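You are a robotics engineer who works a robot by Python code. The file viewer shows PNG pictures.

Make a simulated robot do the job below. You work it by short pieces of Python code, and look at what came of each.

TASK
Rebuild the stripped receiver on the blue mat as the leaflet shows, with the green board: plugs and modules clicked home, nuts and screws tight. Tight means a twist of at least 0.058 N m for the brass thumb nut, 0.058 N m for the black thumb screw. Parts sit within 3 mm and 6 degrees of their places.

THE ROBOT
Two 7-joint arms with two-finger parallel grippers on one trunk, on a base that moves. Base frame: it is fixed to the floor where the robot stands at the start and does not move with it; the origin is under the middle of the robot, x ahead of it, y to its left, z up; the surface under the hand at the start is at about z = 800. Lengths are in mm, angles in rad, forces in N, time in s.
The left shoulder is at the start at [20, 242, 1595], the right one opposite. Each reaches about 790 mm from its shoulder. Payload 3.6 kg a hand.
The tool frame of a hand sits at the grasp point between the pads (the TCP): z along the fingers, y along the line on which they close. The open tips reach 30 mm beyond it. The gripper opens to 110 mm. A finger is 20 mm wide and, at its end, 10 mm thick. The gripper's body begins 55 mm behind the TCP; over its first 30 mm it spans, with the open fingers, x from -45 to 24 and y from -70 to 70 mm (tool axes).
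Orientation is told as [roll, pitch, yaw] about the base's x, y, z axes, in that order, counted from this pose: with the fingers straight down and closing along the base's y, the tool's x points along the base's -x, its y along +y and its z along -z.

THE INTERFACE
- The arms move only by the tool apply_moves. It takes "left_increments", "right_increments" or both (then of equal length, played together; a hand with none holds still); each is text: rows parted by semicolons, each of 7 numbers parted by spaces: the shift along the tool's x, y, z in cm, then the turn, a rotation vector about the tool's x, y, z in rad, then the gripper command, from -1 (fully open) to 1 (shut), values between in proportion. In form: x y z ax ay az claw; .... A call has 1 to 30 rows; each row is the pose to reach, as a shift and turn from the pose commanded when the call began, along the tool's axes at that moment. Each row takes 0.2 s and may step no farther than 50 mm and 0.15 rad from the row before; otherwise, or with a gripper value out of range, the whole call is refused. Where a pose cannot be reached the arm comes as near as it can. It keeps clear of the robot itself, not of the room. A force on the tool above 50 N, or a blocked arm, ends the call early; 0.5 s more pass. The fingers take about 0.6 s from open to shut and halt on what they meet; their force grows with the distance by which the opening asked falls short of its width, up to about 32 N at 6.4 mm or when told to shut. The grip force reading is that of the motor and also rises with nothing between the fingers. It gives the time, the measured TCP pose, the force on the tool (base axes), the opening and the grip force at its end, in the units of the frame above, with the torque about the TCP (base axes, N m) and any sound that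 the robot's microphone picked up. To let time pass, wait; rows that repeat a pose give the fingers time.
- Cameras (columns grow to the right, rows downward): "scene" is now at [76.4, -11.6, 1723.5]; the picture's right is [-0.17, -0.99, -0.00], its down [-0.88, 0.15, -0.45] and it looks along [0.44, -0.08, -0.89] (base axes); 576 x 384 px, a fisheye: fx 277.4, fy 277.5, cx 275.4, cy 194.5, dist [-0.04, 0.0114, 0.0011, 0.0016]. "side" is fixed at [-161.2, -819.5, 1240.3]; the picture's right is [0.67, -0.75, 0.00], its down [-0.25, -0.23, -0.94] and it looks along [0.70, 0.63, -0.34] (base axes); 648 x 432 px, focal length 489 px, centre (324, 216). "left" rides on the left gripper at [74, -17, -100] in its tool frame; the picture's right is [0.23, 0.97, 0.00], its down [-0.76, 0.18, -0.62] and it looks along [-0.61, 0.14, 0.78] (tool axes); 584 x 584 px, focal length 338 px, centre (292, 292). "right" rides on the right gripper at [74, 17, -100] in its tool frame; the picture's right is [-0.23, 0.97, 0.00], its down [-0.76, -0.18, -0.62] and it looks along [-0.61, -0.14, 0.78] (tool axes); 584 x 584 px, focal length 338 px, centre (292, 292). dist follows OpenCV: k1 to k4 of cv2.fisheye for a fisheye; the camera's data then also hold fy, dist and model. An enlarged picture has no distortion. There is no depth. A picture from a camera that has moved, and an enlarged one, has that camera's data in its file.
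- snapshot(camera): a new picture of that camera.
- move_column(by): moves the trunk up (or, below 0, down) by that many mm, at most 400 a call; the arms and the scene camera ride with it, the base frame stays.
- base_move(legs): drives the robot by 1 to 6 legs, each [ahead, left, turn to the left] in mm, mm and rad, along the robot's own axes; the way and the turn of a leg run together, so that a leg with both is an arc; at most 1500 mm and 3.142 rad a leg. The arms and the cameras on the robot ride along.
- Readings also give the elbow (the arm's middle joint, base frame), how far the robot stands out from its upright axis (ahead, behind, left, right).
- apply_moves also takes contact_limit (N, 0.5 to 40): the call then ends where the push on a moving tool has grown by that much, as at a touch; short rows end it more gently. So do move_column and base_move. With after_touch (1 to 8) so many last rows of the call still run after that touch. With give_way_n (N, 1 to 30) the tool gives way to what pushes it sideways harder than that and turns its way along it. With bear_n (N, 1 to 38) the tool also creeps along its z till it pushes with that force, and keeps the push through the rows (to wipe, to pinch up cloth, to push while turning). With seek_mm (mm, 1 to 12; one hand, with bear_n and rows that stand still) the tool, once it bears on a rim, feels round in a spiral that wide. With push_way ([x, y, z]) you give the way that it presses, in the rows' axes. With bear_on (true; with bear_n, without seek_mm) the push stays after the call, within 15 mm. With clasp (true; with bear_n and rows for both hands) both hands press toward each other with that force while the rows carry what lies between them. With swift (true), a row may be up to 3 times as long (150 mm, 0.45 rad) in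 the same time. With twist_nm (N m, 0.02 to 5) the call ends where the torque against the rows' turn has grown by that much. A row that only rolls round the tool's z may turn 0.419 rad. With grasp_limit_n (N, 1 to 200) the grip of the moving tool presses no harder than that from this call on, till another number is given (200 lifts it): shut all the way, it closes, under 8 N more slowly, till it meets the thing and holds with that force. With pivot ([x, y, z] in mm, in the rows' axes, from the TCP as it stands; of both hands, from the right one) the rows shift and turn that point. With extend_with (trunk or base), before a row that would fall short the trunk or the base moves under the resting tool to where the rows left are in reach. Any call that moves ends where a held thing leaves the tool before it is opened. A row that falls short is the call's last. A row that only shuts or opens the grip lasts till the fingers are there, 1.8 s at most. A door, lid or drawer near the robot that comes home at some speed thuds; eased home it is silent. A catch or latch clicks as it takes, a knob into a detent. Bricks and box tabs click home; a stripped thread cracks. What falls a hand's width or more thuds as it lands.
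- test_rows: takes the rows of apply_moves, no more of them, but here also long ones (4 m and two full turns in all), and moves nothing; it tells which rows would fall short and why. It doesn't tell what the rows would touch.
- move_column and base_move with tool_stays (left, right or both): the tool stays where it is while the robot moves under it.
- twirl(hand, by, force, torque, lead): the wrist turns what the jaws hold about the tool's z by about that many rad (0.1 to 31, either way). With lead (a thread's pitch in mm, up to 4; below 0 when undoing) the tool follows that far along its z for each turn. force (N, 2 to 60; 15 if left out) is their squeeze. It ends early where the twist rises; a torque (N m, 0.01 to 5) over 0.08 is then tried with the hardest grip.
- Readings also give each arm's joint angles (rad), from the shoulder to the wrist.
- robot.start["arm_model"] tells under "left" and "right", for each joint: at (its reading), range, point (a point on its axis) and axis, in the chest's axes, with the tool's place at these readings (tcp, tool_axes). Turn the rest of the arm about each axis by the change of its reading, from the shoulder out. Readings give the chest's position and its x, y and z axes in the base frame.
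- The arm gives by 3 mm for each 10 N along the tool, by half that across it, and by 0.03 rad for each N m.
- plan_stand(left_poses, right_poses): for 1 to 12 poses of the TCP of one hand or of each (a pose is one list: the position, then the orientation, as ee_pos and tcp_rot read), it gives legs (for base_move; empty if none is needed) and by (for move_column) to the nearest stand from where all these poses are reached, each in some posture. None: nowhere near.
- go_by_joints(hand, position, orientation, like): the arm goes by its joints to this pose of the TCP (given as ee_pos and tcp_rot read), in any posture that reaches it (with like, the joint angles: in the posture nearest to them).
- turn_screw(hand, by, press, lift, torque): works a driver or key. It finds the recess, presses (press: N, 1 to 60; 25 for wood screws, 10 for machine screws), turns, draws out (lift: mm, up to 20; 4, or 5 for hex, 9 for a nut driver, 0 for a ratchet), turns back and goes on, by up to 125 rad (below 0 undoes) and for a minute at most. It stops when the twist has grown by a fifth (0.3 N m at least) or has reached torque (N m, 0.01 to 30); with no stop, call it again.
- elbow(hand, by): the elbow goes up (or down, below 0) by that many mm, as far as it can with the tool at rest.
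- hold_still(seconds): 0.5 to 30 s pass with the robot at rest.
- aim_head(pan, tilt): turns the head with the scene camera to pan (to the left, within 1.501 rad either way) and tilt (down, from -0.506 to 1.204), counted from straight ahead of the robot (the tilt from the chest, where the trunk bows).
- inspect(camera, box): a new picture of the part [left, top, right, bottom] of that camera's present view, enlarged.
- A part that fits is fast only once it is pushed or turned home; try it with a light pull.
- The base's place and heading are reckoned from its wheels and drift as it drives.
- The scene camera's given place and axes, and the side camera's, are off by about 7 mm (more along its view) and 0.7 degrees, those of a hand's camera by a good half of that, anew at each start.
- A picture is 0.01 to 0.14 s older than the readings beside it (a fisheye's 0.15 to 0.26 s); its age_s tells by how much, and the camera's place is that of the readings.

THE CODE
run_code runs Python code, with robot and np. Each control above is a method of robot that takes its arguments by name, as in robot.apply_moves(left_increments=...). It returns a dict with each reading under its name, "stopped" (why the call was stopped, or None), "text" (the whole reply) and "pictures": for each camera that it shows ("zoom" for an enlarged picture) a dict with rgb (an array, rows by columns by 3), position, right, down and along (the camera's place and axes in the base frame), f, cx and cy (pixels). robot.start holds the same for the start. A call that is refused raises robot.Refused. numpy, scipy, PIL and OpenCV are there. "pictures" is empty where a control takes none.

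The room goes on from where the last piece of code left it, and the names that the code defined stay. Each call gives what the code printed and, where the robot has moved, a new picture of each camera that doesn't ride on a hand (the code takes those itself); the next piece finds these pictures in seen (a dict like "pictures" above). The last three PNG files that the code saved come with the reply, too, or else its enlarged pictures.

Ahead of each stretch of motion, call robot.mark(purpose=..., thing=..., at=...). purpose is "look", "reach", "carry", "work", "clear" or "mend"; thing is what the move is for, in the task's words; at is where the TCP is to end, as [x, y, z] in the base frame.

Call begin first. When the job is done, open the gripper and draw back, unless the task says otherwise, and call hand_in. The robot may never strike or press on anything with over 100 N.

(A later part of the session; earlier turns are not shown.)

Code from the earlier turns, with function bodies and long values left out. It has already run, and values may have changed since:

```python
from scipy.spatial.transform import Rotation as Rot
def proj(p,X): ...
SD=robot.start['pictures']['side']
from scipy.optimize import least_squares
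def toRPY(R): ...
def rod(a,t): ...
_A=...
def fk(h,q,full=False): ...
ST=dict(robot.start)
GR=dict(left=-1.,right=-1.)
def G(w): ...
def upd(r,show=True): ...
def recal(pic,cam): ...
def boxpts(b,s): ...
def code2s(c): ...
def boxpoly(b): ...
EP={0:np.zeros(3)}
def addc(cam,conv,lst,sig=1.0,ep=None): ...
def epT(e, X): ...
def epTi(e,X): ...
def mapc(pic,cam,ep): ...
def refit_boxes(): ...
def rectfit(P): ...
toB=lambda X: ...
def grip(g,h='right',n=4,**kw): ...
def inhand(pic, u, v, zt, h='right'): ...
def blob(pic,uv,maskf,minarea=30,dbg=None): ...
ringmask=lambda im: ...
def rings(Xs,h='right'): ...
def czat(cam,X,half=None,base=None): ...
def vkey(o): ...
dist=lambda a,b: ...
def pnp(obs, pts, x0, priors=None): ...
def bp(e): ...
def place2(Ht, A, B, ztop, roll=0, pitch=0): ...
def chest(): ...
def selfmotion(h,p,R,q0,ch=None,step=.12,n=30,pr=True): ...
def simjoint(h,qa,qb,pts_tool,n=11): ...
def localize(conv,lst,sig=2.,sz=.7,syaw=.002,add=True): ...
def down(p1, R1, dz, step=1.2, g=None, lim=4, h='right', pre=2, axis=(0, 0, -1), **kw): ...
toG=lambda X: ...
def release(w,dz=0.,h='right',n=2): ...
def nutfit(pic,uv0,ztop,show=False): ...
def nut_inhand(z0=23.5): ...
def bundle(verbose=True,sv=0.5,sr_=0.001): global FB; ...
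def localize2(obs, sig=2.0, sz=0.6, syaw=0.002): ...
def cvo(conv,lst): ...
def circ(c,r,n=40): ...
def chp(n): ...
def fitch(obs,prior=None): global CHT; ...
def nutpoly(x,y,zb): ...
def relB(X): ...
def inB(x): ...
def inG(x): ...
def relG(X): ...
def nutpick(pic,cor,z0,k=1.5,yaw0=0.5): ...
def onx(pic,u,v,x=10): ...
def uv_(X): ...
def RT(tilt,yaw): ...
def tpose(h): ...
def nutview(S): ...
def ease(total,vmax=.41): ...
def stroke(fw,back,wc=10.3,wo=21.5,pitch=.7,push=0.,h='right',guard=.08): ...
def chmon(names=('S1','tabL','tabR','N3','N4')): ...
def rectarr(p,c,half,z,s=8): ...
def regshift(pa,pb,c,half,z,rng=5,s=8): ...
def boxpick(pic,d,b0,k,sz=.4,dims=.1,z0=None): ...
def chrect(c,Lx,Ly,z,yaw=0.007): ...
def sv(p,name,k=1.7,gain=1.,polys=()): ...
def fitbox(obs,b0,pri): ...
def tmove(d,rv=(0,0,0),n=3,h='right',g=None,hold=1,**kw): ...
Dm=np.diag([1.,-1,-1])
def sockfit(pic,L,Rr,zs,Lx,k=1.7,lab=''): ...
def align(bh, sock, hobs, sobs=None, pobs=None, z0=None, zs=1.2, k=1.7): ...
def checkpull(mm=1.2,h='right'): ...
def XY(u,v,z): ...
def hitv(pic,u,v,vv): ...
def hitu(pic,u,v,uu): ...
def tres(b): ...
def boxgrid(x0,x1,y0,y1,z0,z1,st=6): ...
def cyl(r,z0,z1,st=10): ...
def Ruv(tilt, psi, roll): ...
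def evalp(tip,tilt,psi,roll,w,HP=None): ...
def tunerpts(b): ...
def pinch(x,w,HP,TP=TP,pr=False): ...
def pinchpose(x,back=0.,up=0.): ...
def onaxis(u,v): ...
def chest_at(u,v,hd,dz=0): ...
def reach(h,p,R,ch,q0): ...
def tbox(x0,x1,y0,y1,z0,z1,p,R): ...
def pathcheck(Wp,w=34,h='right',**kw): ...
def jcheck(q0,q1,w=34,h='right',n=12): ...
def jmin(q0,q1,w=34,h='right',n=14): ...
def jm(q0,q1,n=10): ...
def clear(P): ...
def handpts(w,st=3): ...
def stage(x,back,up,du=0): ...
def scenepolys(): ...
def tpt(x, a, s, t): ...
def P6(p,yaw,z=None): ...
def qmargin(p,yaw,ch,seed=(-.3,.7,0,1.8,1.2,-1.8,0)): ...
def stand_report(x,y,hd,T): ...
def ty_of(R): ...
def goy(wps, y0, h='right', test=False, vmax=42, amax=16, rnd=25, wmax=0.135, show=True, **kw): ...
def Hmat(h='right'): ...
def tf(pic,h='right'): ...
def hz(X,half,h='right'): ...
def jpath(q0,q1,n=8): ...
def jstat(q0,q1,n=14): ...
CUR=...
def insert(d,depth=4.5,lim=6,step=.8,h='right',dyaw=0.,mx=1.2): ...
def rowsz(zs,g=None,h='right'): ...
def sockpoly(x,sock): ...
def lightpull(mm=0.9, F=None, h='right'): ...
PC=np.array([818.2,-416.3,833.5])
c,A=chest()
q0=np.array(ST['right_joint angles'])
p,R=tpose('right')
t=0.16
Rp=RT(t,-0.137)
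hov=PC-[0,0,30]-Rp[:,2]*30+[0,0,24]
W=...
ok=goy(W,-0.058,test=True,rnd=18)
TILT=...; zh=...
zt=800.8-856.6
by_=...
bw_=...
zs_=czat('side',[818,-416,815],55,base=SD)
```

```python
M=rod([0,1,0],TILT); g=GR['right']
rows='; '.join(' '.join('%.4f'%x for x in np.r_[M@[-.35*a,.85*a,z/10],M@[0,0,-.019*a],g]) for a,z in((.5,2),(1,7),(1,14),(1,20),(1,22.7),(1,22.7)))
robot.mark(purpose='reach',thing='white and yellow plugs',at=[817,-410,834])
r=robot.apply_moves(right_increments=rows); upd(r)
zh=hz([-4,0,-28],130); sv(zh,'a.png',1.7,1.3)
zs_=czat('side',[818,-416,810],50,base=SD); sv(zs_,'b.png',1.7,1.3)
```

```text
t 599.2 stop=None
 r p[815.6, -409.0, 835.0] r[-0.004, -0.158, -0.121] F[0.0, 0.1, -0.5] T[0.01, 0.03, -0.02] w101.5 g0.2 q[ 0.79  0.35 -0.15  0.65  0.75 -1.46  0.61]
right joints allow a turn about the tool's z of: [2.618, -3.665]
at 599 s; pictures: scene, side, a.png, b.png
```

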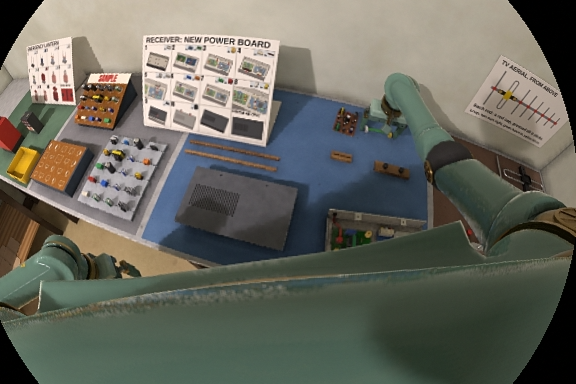

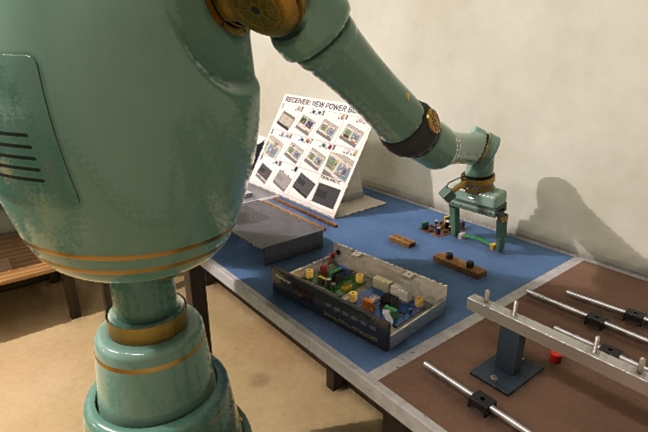

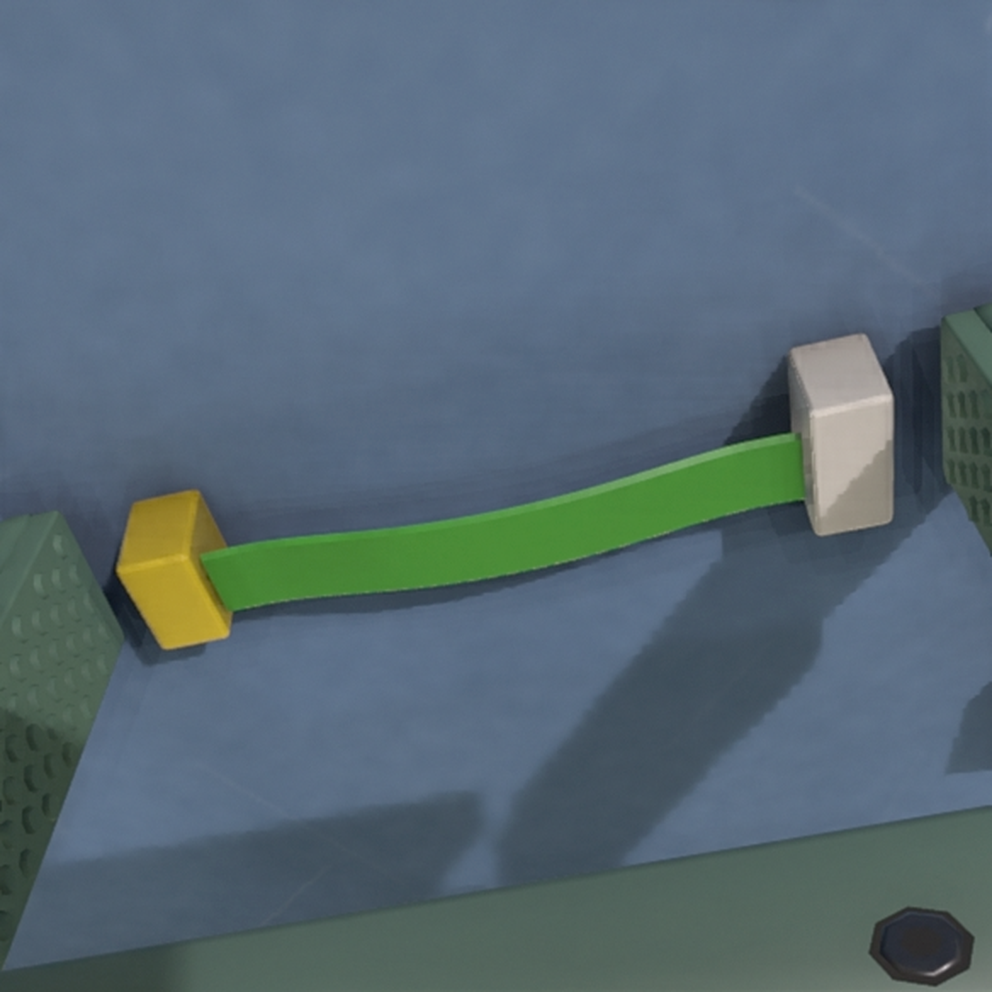

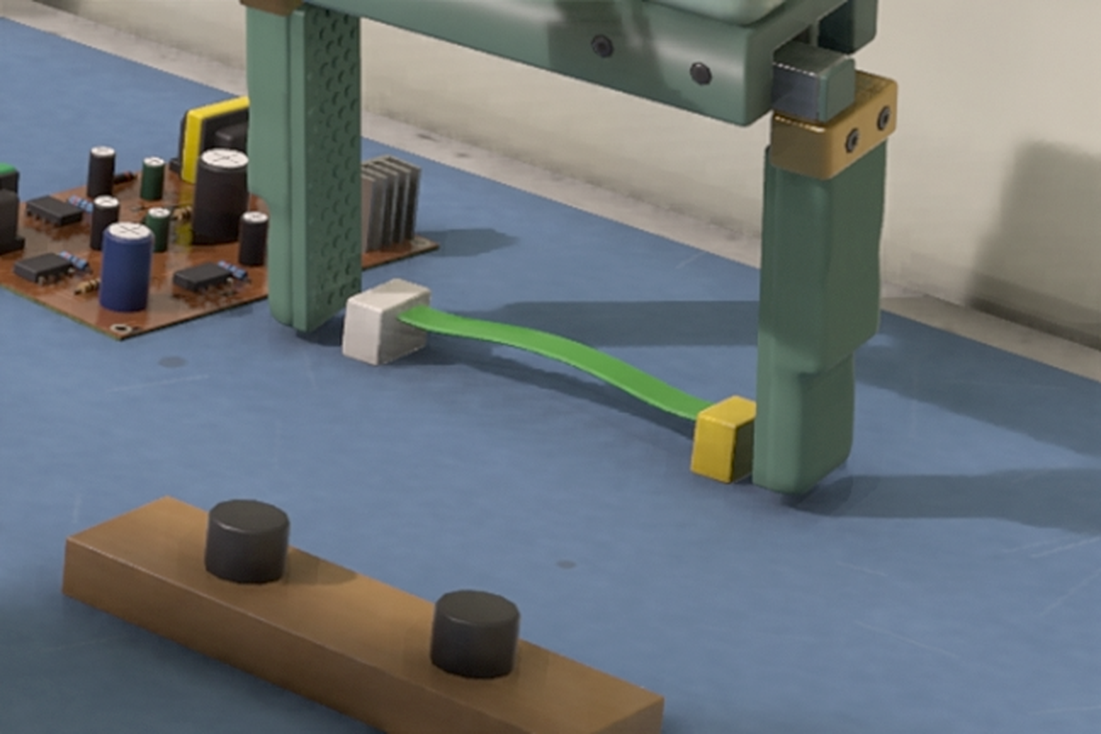

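```python
zt=-33.3
by_=boxpick(zh,{'BLB':(133,503),'BRB':(197,488),'BLT':(116,568),'BRT':(186,553),'FLT':(163,651),'FRT':(231,636)},[0,40,0,14.1,8.25,zt,zt+12.1],1.7,sz=3.,dims=.1)
bw_=boxpick(zh,{'BLB':(788,349),'BRB':(864,332),'BLT':(812,414),'BRT':(894,396),'FLT':(817,537),'FRT':(893,521)},[0,-40,0,17.35,8.65,zt,zt+12.1],1.7,sz=3.,dims=.1)
print(np.linalg.norm(by_[:2]-bw_[:2]))
zz=czat('side',[815,-458,806],14,base=SD); sv(zz,'b.png',1.7,1.3)
zz=czat('side',[824,-366,806],14,base=SD); sv(zz,'c.png',1.7,1.3)
```

```text
box [ -5.074  39.964  -0.012  14.079   8.292 -34.231 -22.164] res [-0.3 -0.7 -0.1 -0.   0.4 -0.2 -0.4  0.3  1.  -0.2 -0.6  0.9 -0.2  0.4 -0.2 -0.3]
  box [ -4.609 -39.537  -0.004  17.355   8.624 -32.91  -20.776] res [-0.1  0.2  0.8  0.2 -0.7 -0.2 -0.1  0.   0.  -0.3  0.1  0.1  0.1 -0.3  0.2  0.1]
79.50299723390481
at 599 s; pictures: b.png, c.png
```

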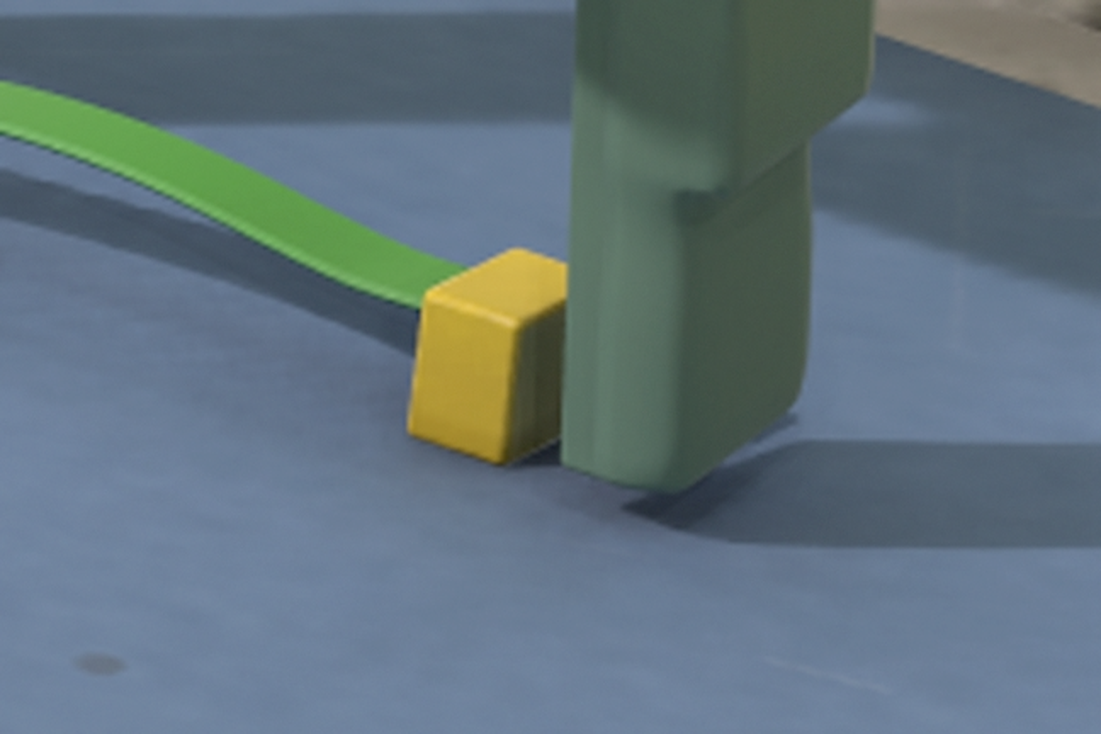

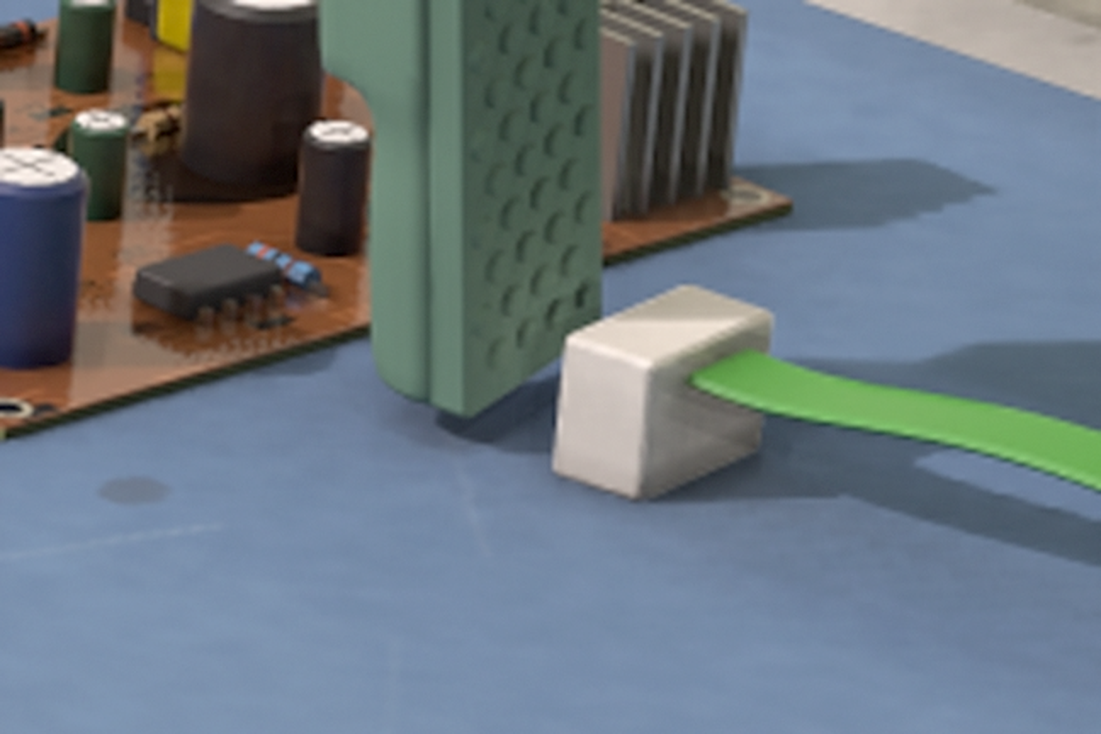

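```python
robot.mark(purpose='work',thing='white and yellow plugs',at=[815.6,-409,834])
rows='; '.join(rowsz([z],g=G(w)) for z,w in((.6,96),(1.,90),(1.,85),(1.,79),(1.,72),(1.,66)))
r=robot.apply_moves(right_increments=rows,grasp_limit_n=10); GR['right']=G(66); upd(r)
zh=hz([-4,0,-28],100); sv(zh,'a.png',1.7,1.3)
zs_=czat('side',[818,-416,810],40,base=SD); sv(zs_,'b.png',1.7,1.3)
```

```text
t 602.4 stop=None
 r p[815.9, -408.7, 834.7] r[-0.005, -0.161, -0.122] F[0.7, -0.3, 0.4] T[-0.03, 0.02, -0.01] w68.7 g0.0 q[ 0.79  0.35 -0.16  0.65  0.75 -1.45  0.61]
right joints allow a turn about the tool's z of: [2.618, -3.665]
at 602 s; pictures: scene, side, a.png, b.png
```

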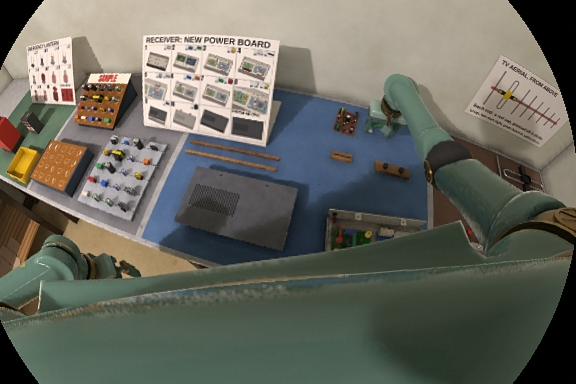

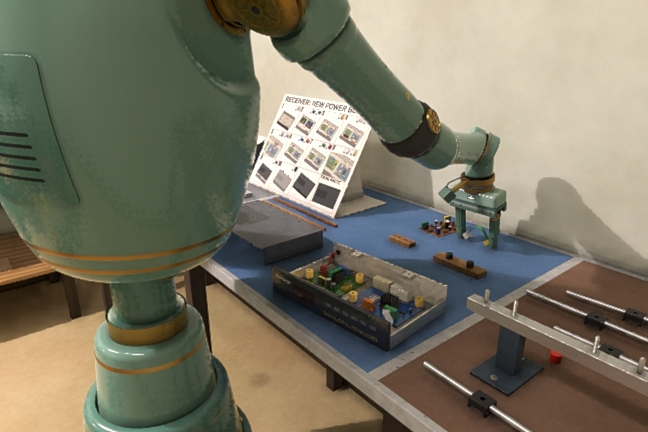

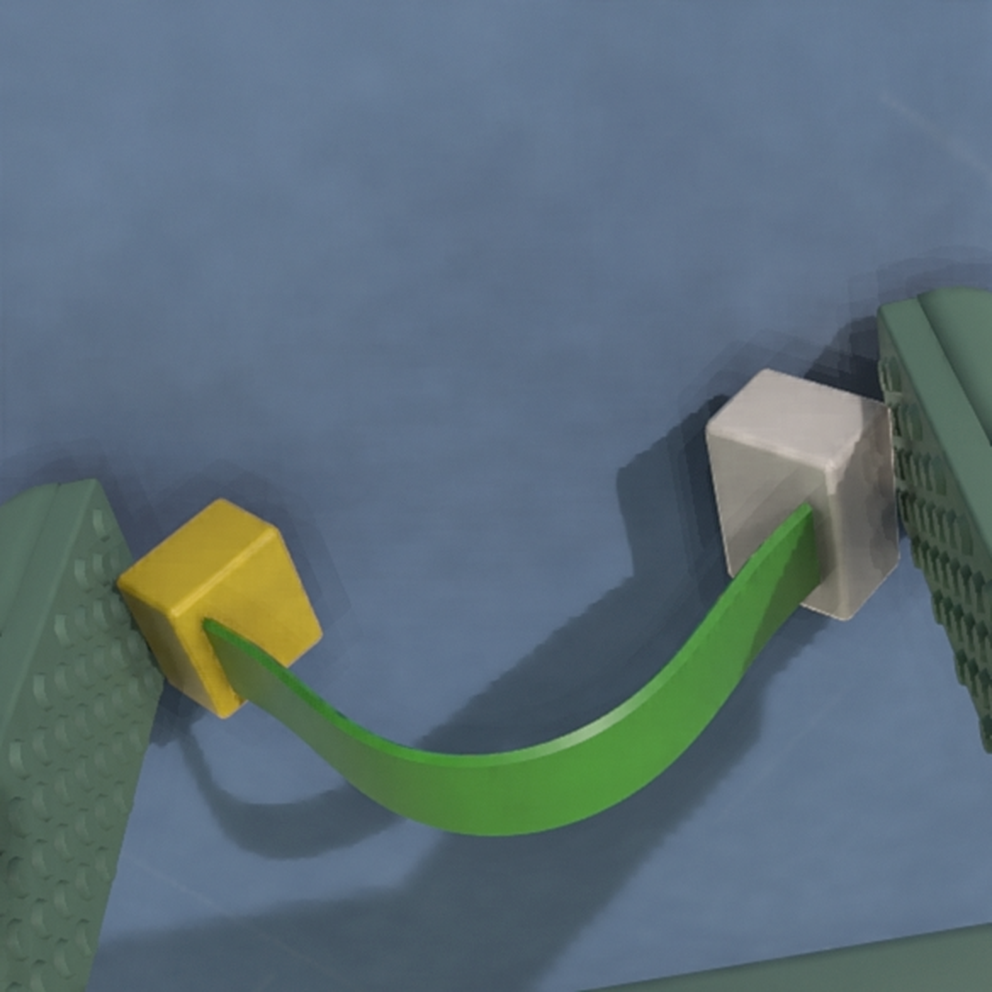

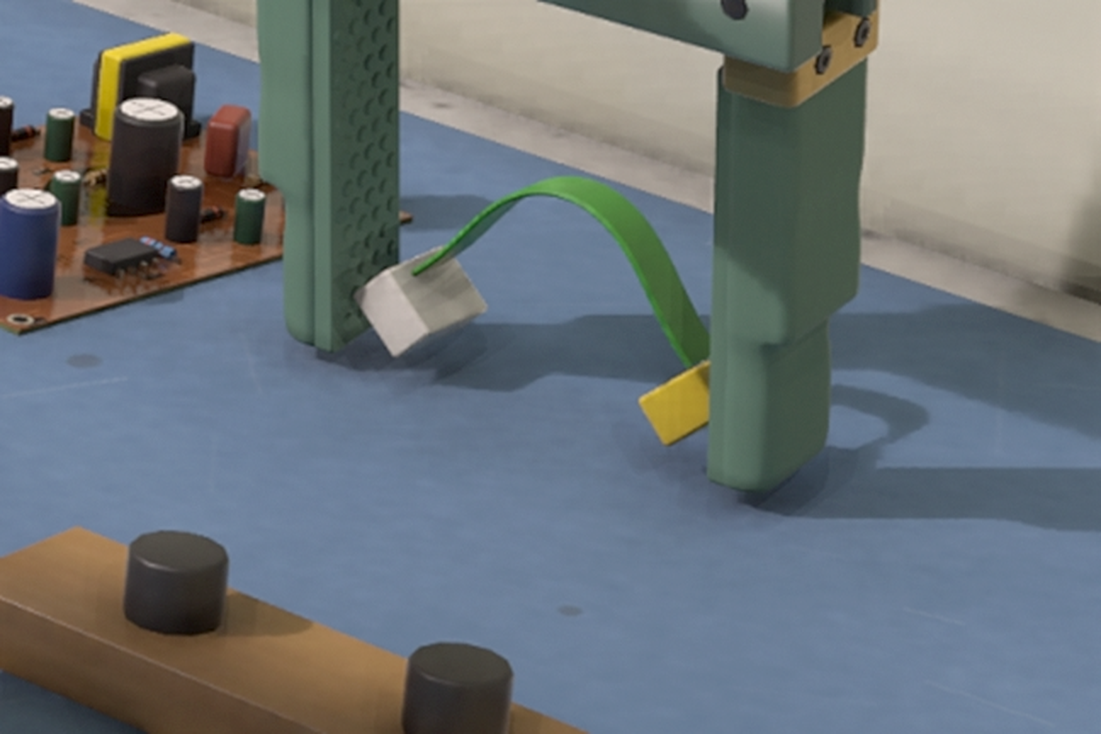

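```python
robot.mark(purpose='mend',thing='white and yellow plugs',at=[815.6,-409,834])
rows='; '.join(rowsz([0],g=G(w)) for w in (73,77,81,85,89,93,100))
r=robot.apply_moves(right_increments=rows,grasp_limit_n=200); GR['right']=G(100); upd(r)
zh=hz([-4,0,-28],130); sv(zh,'a.png',1.7,1.3)
zs_=czat('side',[818,-416,810],45,base=SD); sv(zs_,'b.png',1.7,1.3)
```

```text
t 604.4 stop=None
 r p[815.8, -409.9, 833.1] r[-0.007, -0.161, -0.12] F[0.2, 0.4, -0.6] T[-0.04, 0.0, 0.04] w99.7 g0.2 q[ 0.79  0.35 -0.16  0.64  0.75 -1.45  0.61]
right joints allow a turn about the tool's z of: [2.618, -3.665]
at 604 s; pictures: scene, side, a.png, b.png
```

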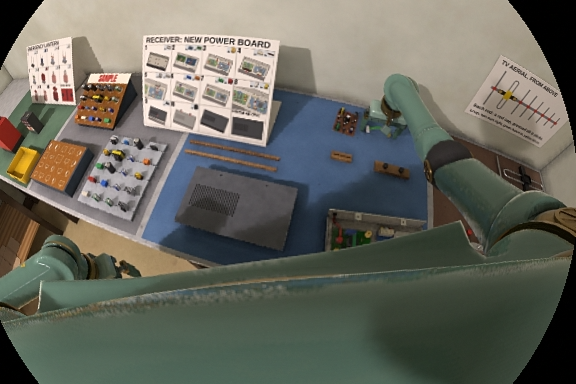

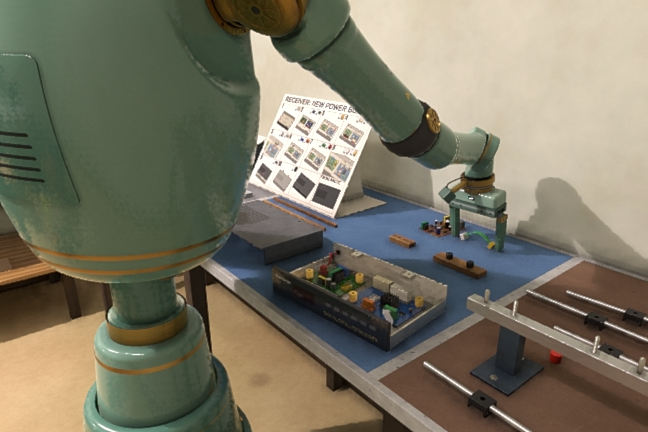

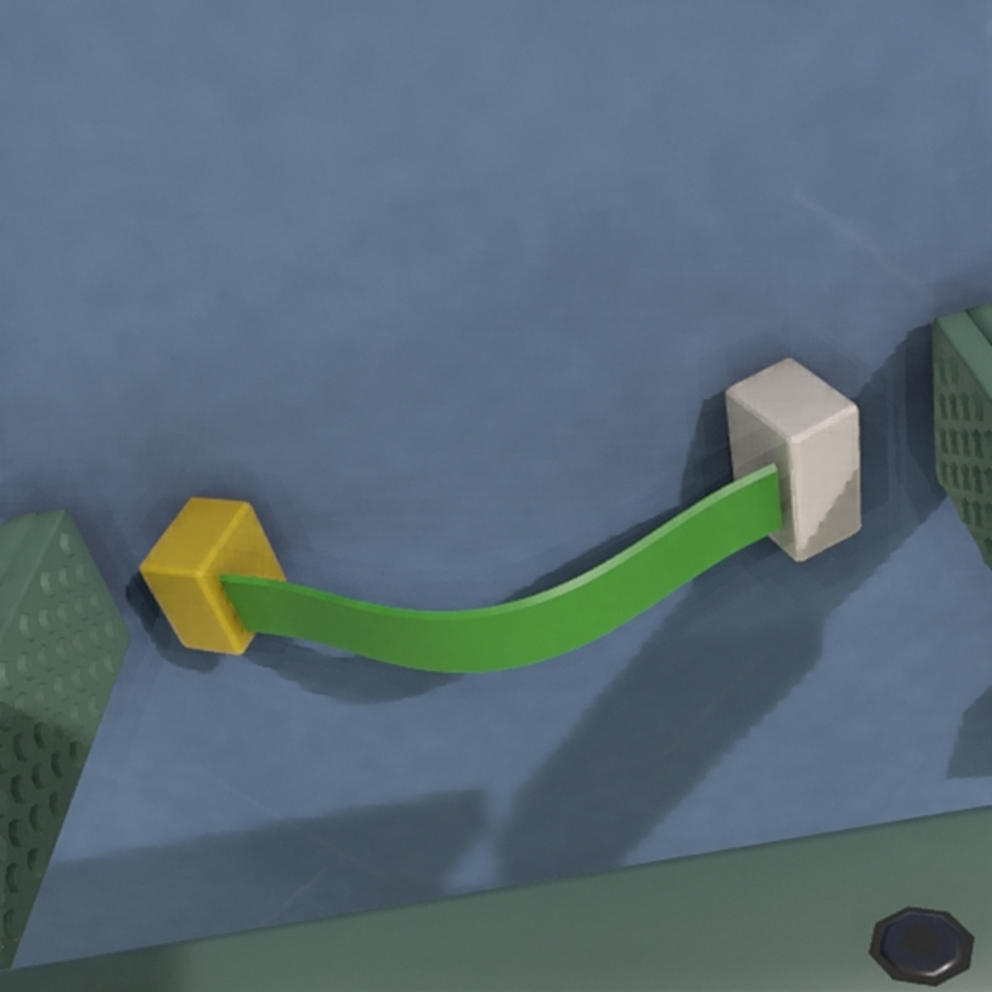

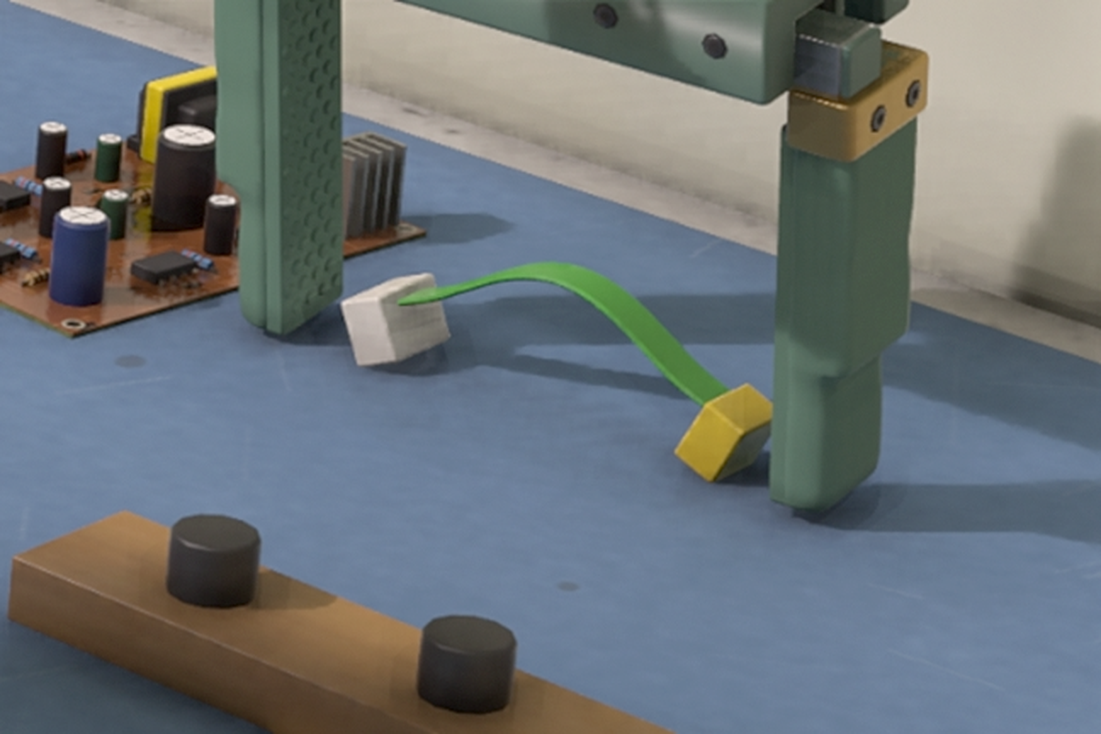

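```python
def b6(x,dims,c): 
    s=np.array(code2s(c),float); s[2]=1 if c[2]=='T' else -1
    return Rot.from_rotvec(x[3:6]).as_matrix()@(s*np.array(dims)/2)+x[:3]
def poly6(x,dims):
    c=lambda k:b6(x,dims,k)
    return [[c('FL'+t),c('FR'+t),c('BR'+t),c('BL'+t),c('FL'+t)] for t in 'TB']+[[c(k+'T'),c(k+'B')] for k in('FL','FR','BR','BL')]
def fit6(obs,dims,x0,extra=None):
    def res(x):
        r=np.concatenate([proj(pic,b6(x,dims,c))-np.array(uv)/k for pic,k,d in obs for c,uv in d.items()])/1.2
        return np.r_[r,extra(x)] if extra else r
    s=least_squares(res,np.array(x0,float)); print('  pose',s.x.round(3),'res',s.fun.round(1)); return s.x
print(code2s('BLT'),code2s('FRB'))
DW=(17.35,8.65,12.1); DY=(14.1,8.25,12.1)
xw=fit6([(zh,1.7,{'BRB':(789,357),'BLB':(725,391),'BLT':(790,443),'BRT':(860,406),'FLT':(799,563),'FRT':(862,529)})],DW,[-5,-36,-26,.4,0,0],lambda x:[(b6(x,DW,'BRB')[2]+32.7)/.5,(b6(x,DW,'FRB')[2]+32.7)/.5])
xy=fit6([(zh,1.7,{'BLB':(191,496),'BRB':(249,501),'BLT':(140,567),'BRT':(205,574),'FLT':(184,650),'FRT':(243,657),'FRB':(288,581)})],DY,[-5,36,-26,-.4,0,0],lambda x:[(b6(x,DY,'BLB')[2]+32.7)/.5,(b6(x,DY,'FLB')[2]+32.7)/.5])
sv(zh,'a.png',1.7,1.3,poly6(xw,DW)+poly6(xy,DY))
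pH,RH=Hmat('right'); HB=RH@Dm
Wc=pH+HB@xw[:3]; WR=HB@Rot.from_rotvec(xw[3:]).as_matrix(); print(Wc,WR.round(3))
c,A=chest(); _,_,pts,_=fk('right',np.array(ST['right_joint angles']),True); print('shoulder',(A@pts[1]+c).round(),uv_(np.r_[ST['robot x, y, heading'][:2],0]))
```

```text
(1, 1, 1) (-1, -1, -1)
  pose [ -5.523 -33.974 -25.308   0.43   -0.007   0.   ] res [ 0.5  0.4  0.1  0.3  0.3 -0.3 -0.6  0.   0.1 -0.2 -0.3 -0.4  0.3  0.1]
  pose [ -4.915  34.943 -25.466  -0.384  -0.031  -0.051] res [-0.7 -0.5  0.1  0.1  0.8 -0.2 -0.9  0.2  1.1 -1.1  0.7 -0.3 -1.1  1.8  0.7 -0.4]
[ 827.051 -377.129  808.129] [[-0.993 -0.108  0.056]
 [ 0.122 -0.899  0.42 ]
 [ 0.005  0.424  0.906]]
shoulder [ 271. -366. 1304.] [ 188.  -113.8    0. ]
at 604 s; pictures: a.png
```

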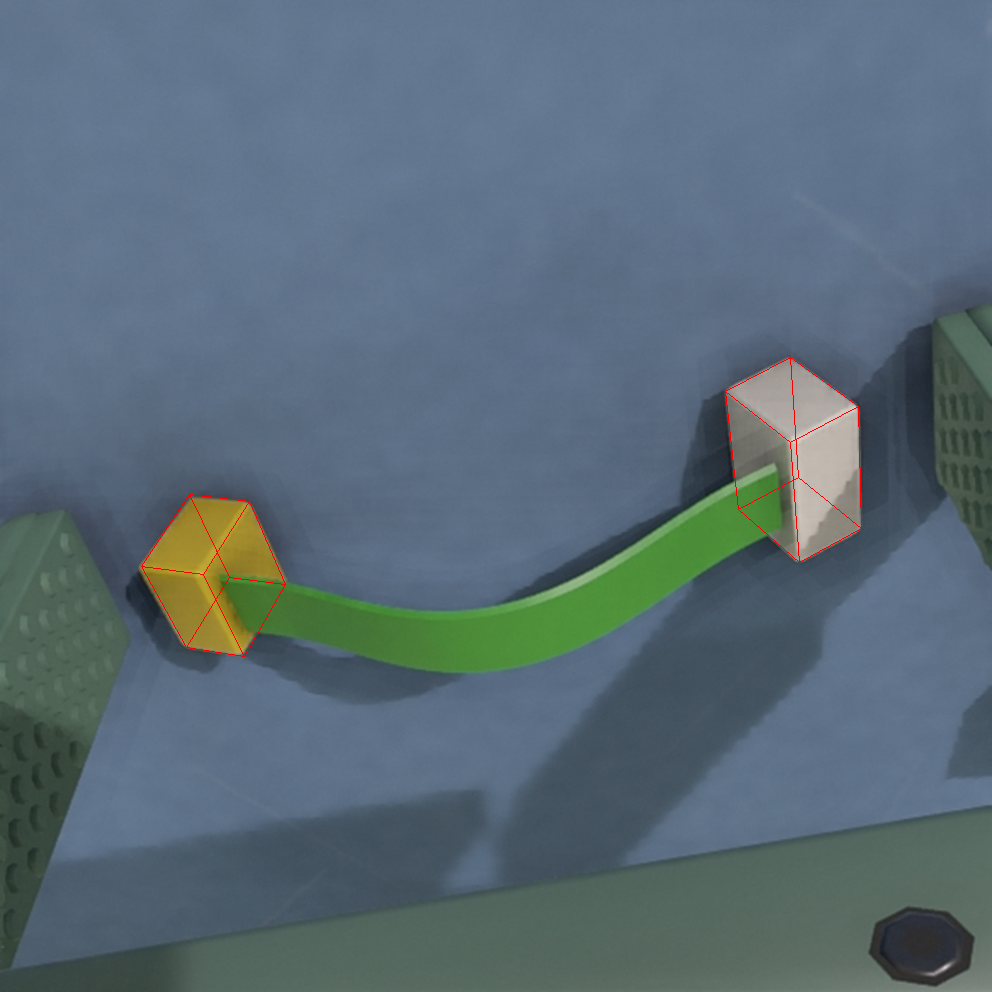

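```python
p,R=tpose('right')
W=[(p+[-2,0,32],0.16,-0.122,None),([785,-385,900],0.2,-0.9,G(45))]
if goy(W,-0.122,test=True,rnd=14):
    robot.mark(purpose='reach',thing='white plug',at=[785,-385,900])
    r=goy(W,-0.122,rnd=14)
    r=robot.base_move(legs=[[0,0,0.37]],tool_stays='right'); CUR+=1; EP[CUR]=np.zeros(3); upd(r)
    print(ST['robot x, y, heading'],ST['chest position'],ST['right_elbow'])
```

```text
9 rows: every row is in reach
t 607.1 stop=None
 r p[784.5, -385.0, 899.5] r[0.008, -0.196, -0.904] F[-0.4, -0.7, 0.0] T[0.02, 0.01, 0.03] w45.3 g0.0 q[ 0.64  0.21  0.07  1.16  0.64 -2.01  1.66]
right joints allow a turn about the tool's z of: [2.269, -4.887]
  cam-pose [ 782.88 -384.89  899.36] [ 0.195 -0.903] err [-2.12  0.11 -0.64]
t 610.5 stop=None
 r p[781.4, -387.5, 899.8] r[0.011, -0.194, -0.904] F[-0.2, -0.2, -0.1] T[0.01, -0.03, -0.03] w45.3 g0.0 q[ 0.23  0.36  0.55  1.55  0.84 -2.2   1.71]
[167.4, -144.1, 0.619] [187.5, -130.9, 1303.5] [474.7, -376.9, 1025.6]
at 610 s; pictures: scene, side
```

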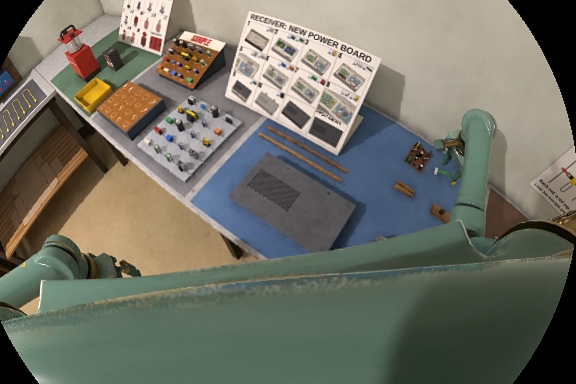

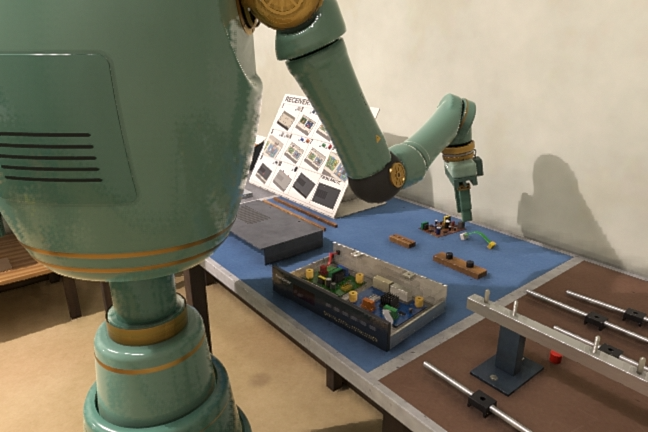

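```python
yw=-0.122-np.pi/2; Rw=RT(0.43,yw); print(Rw[:,2],WR[:,2])
hov=Wc+WR[:,2]*(29.75+26)
W=[(hov+[-8,0,8],0.4,yw+.08,G(30)),(hov,0.43,yw,G(30))]
if goy(W,-0.9,test=True,rnd=14):
    robot.mark(purpose='reach',thing='white plug',at=list(hov))
    r=goy(W,-0.9,rnd=14); TILT=0
    zh=hz([0,0,-55],40); sv(zh,'a.png',1.7,1.3)
    zs_=czat('side',[824,-385,818],30,base=SD); sv(zs_,'b.png',1.7,1.3)
```

```text
[-0.051 -0.414 -0.909] [0.056 0.42  0.906]
9 rows: every row is in reach
t 612.7 stop=None
 r p[829.3, -352.9, 857.9] r[0.001, -0.431, -1.698] F[0.0, -1.0, -0.4] T[-0.03, 0.02, -0.02] w29.7 g0.1 q[ 0.63  0.32  0.41  0.89  0.27 -1.99  2.45]
right joints allow a turn about the tool's z of: [0.873, -5.76]
  cam-pose [ 829.72 -353.28  858.08] [ 0.431 -1.698] err [-0.48  0.44 -0.55]
at 613 s; pictures: scene, side, a.png, b.png
```

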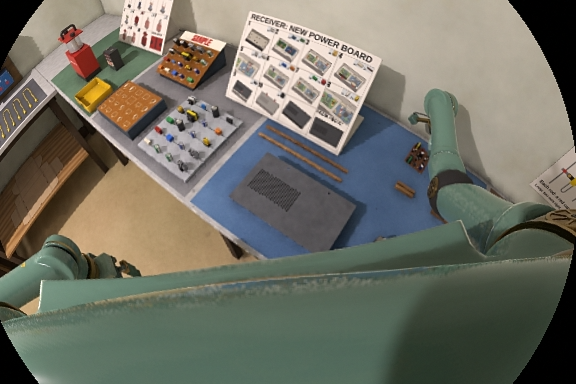

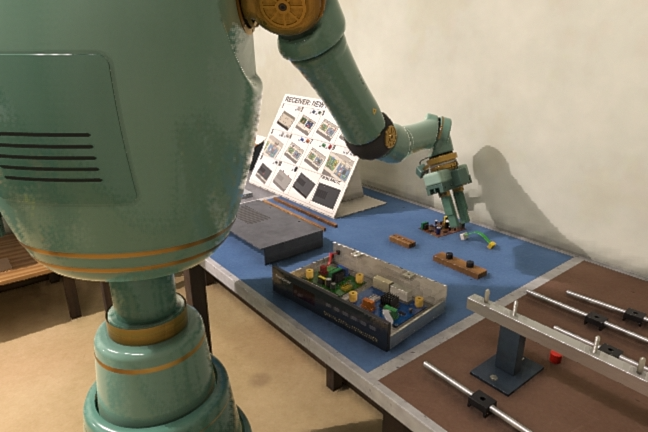

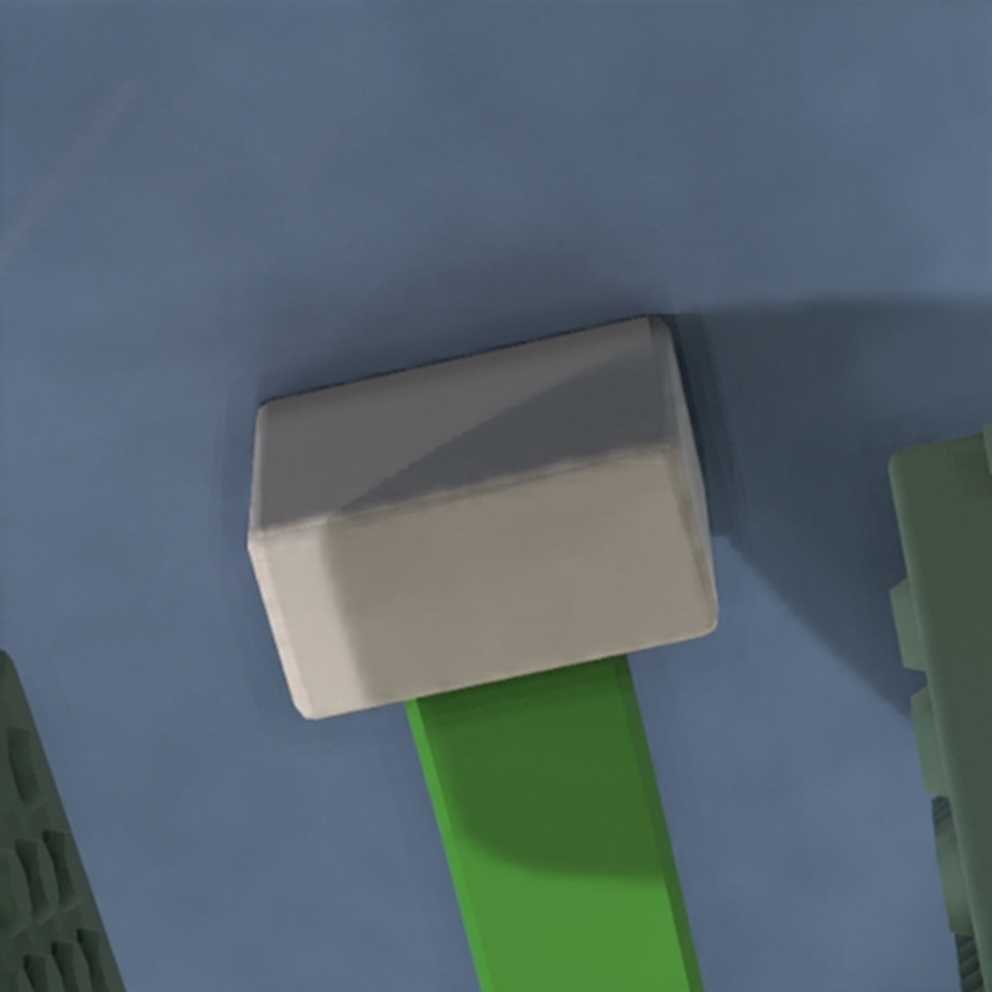

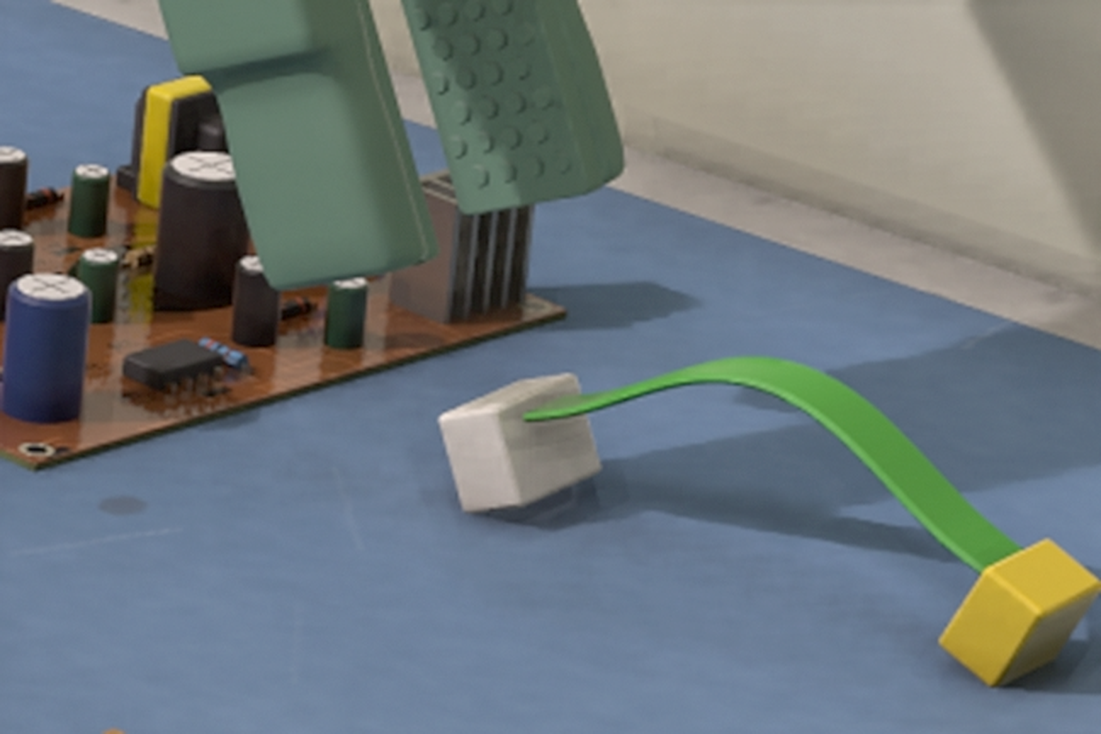

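```python
DWh=(8.65,17.35,12.1)
x=fit6([(zh,1.7,{'BLB':(258,403),'BRB':(667,311),'BLT':(247,540),'BRT':(680,447),'FLT':(301,724),'FRT':(720,627)})],DWh,[0,0,-55,0,0,0],lambda x:[(x[2]+55.2)/1.,x[3]/.01,x[4]/.02])
sv(zh,'a.png',1.7,1.3,poly6(x,DWh))
```

```text
pose [ -0.555   0.706 -54.497  -0.001  -0.022   0.001] res [ 0.2 -0.5 -1.5 -0.5  0.7 -1.1 -1.5 -2.1  1.9  0.3  0.2  4.   0.7 -0.1 -1.1]
at 613 s; pictures: a.png
```

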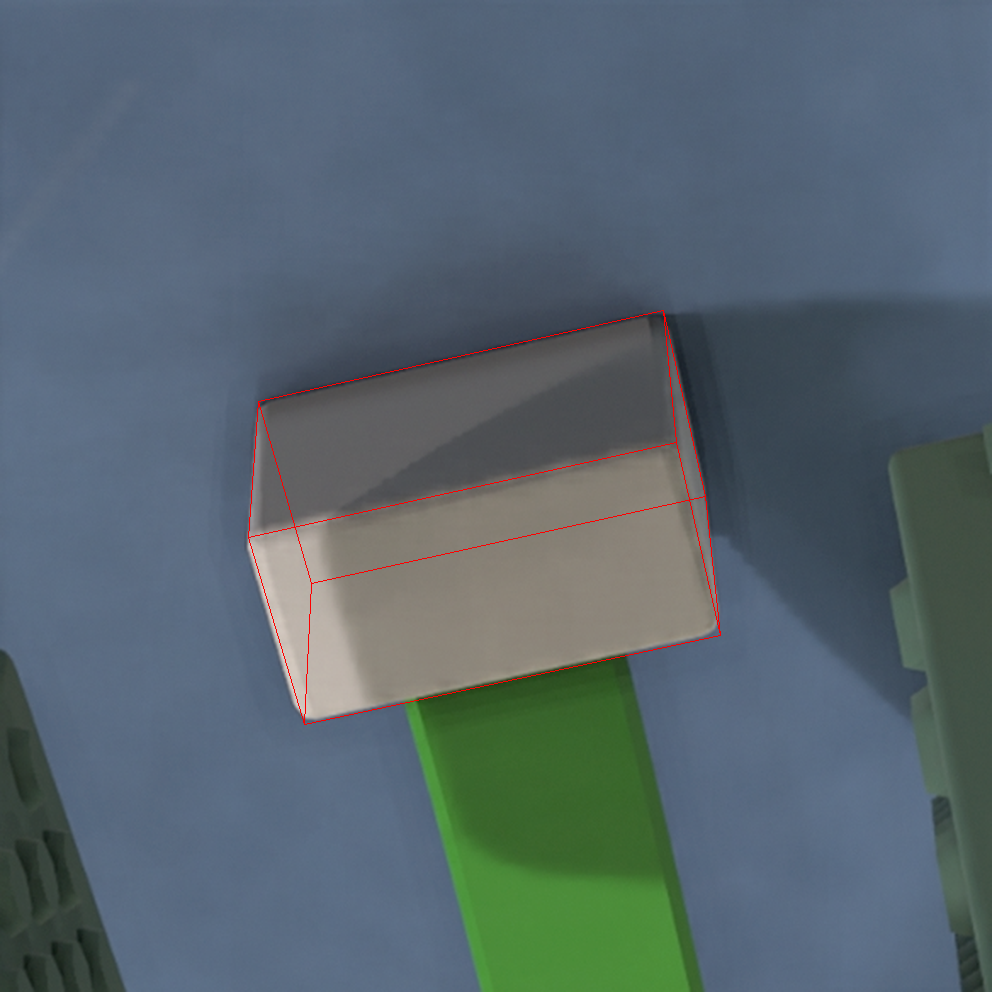

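```python
g=G(27)
rows='; '.join('%.4f %.4f %.4f 0 0 0 %.4f'%(-.385*a,-.07*a,z/10,g) for a,z in((.4,3),(.9,10),(1,17),(1,22.5),(1,25),(1,25)))
robot.mark(purpose='reach',thing='white plug',at=[828.5,-367,836.5])
r=robot.apply_moves(right_increments=rows); GR['right']=g; upd(r)
r=grip(1.,n=1)
zh=hz([3,0,-30],30); sv(zh,'a.png',1.7,1.3)
zs_=czat('side',[824,-385,812],25,base=SD); sv(zs_,'b.png',1.7,1.3)
```

```text
t 614.0 stop=None
 r p[827.9, -367.7, 835.7] r[0.002, -0.434, -1.698] F[0.0, 0.9, -0.1] T[-0.01, 0.0, 0.02] w27.1 g0.1 q[ 0.61  0.36  0.39  0.81  0.26 -1.89  2.42]
right joints allow a turn about the tool's z of: [0.873, -5.76]
t 614.6 stop=None
 r p[828.0, -367.3, 835.3] r[0.002, -0.434, -1.698] F[-0.7, 0.2, 1.2] T[0.0, 0.0, 0.0] w17.0 g31.7 q[ 0.62  0.36  0.39  0.81  0.26 -1.88  2.42]
right joints allow a turn about the tool's z of: [0.873, -5.76]
at 615 s; pictures: scene, side, a.png, b.png
```

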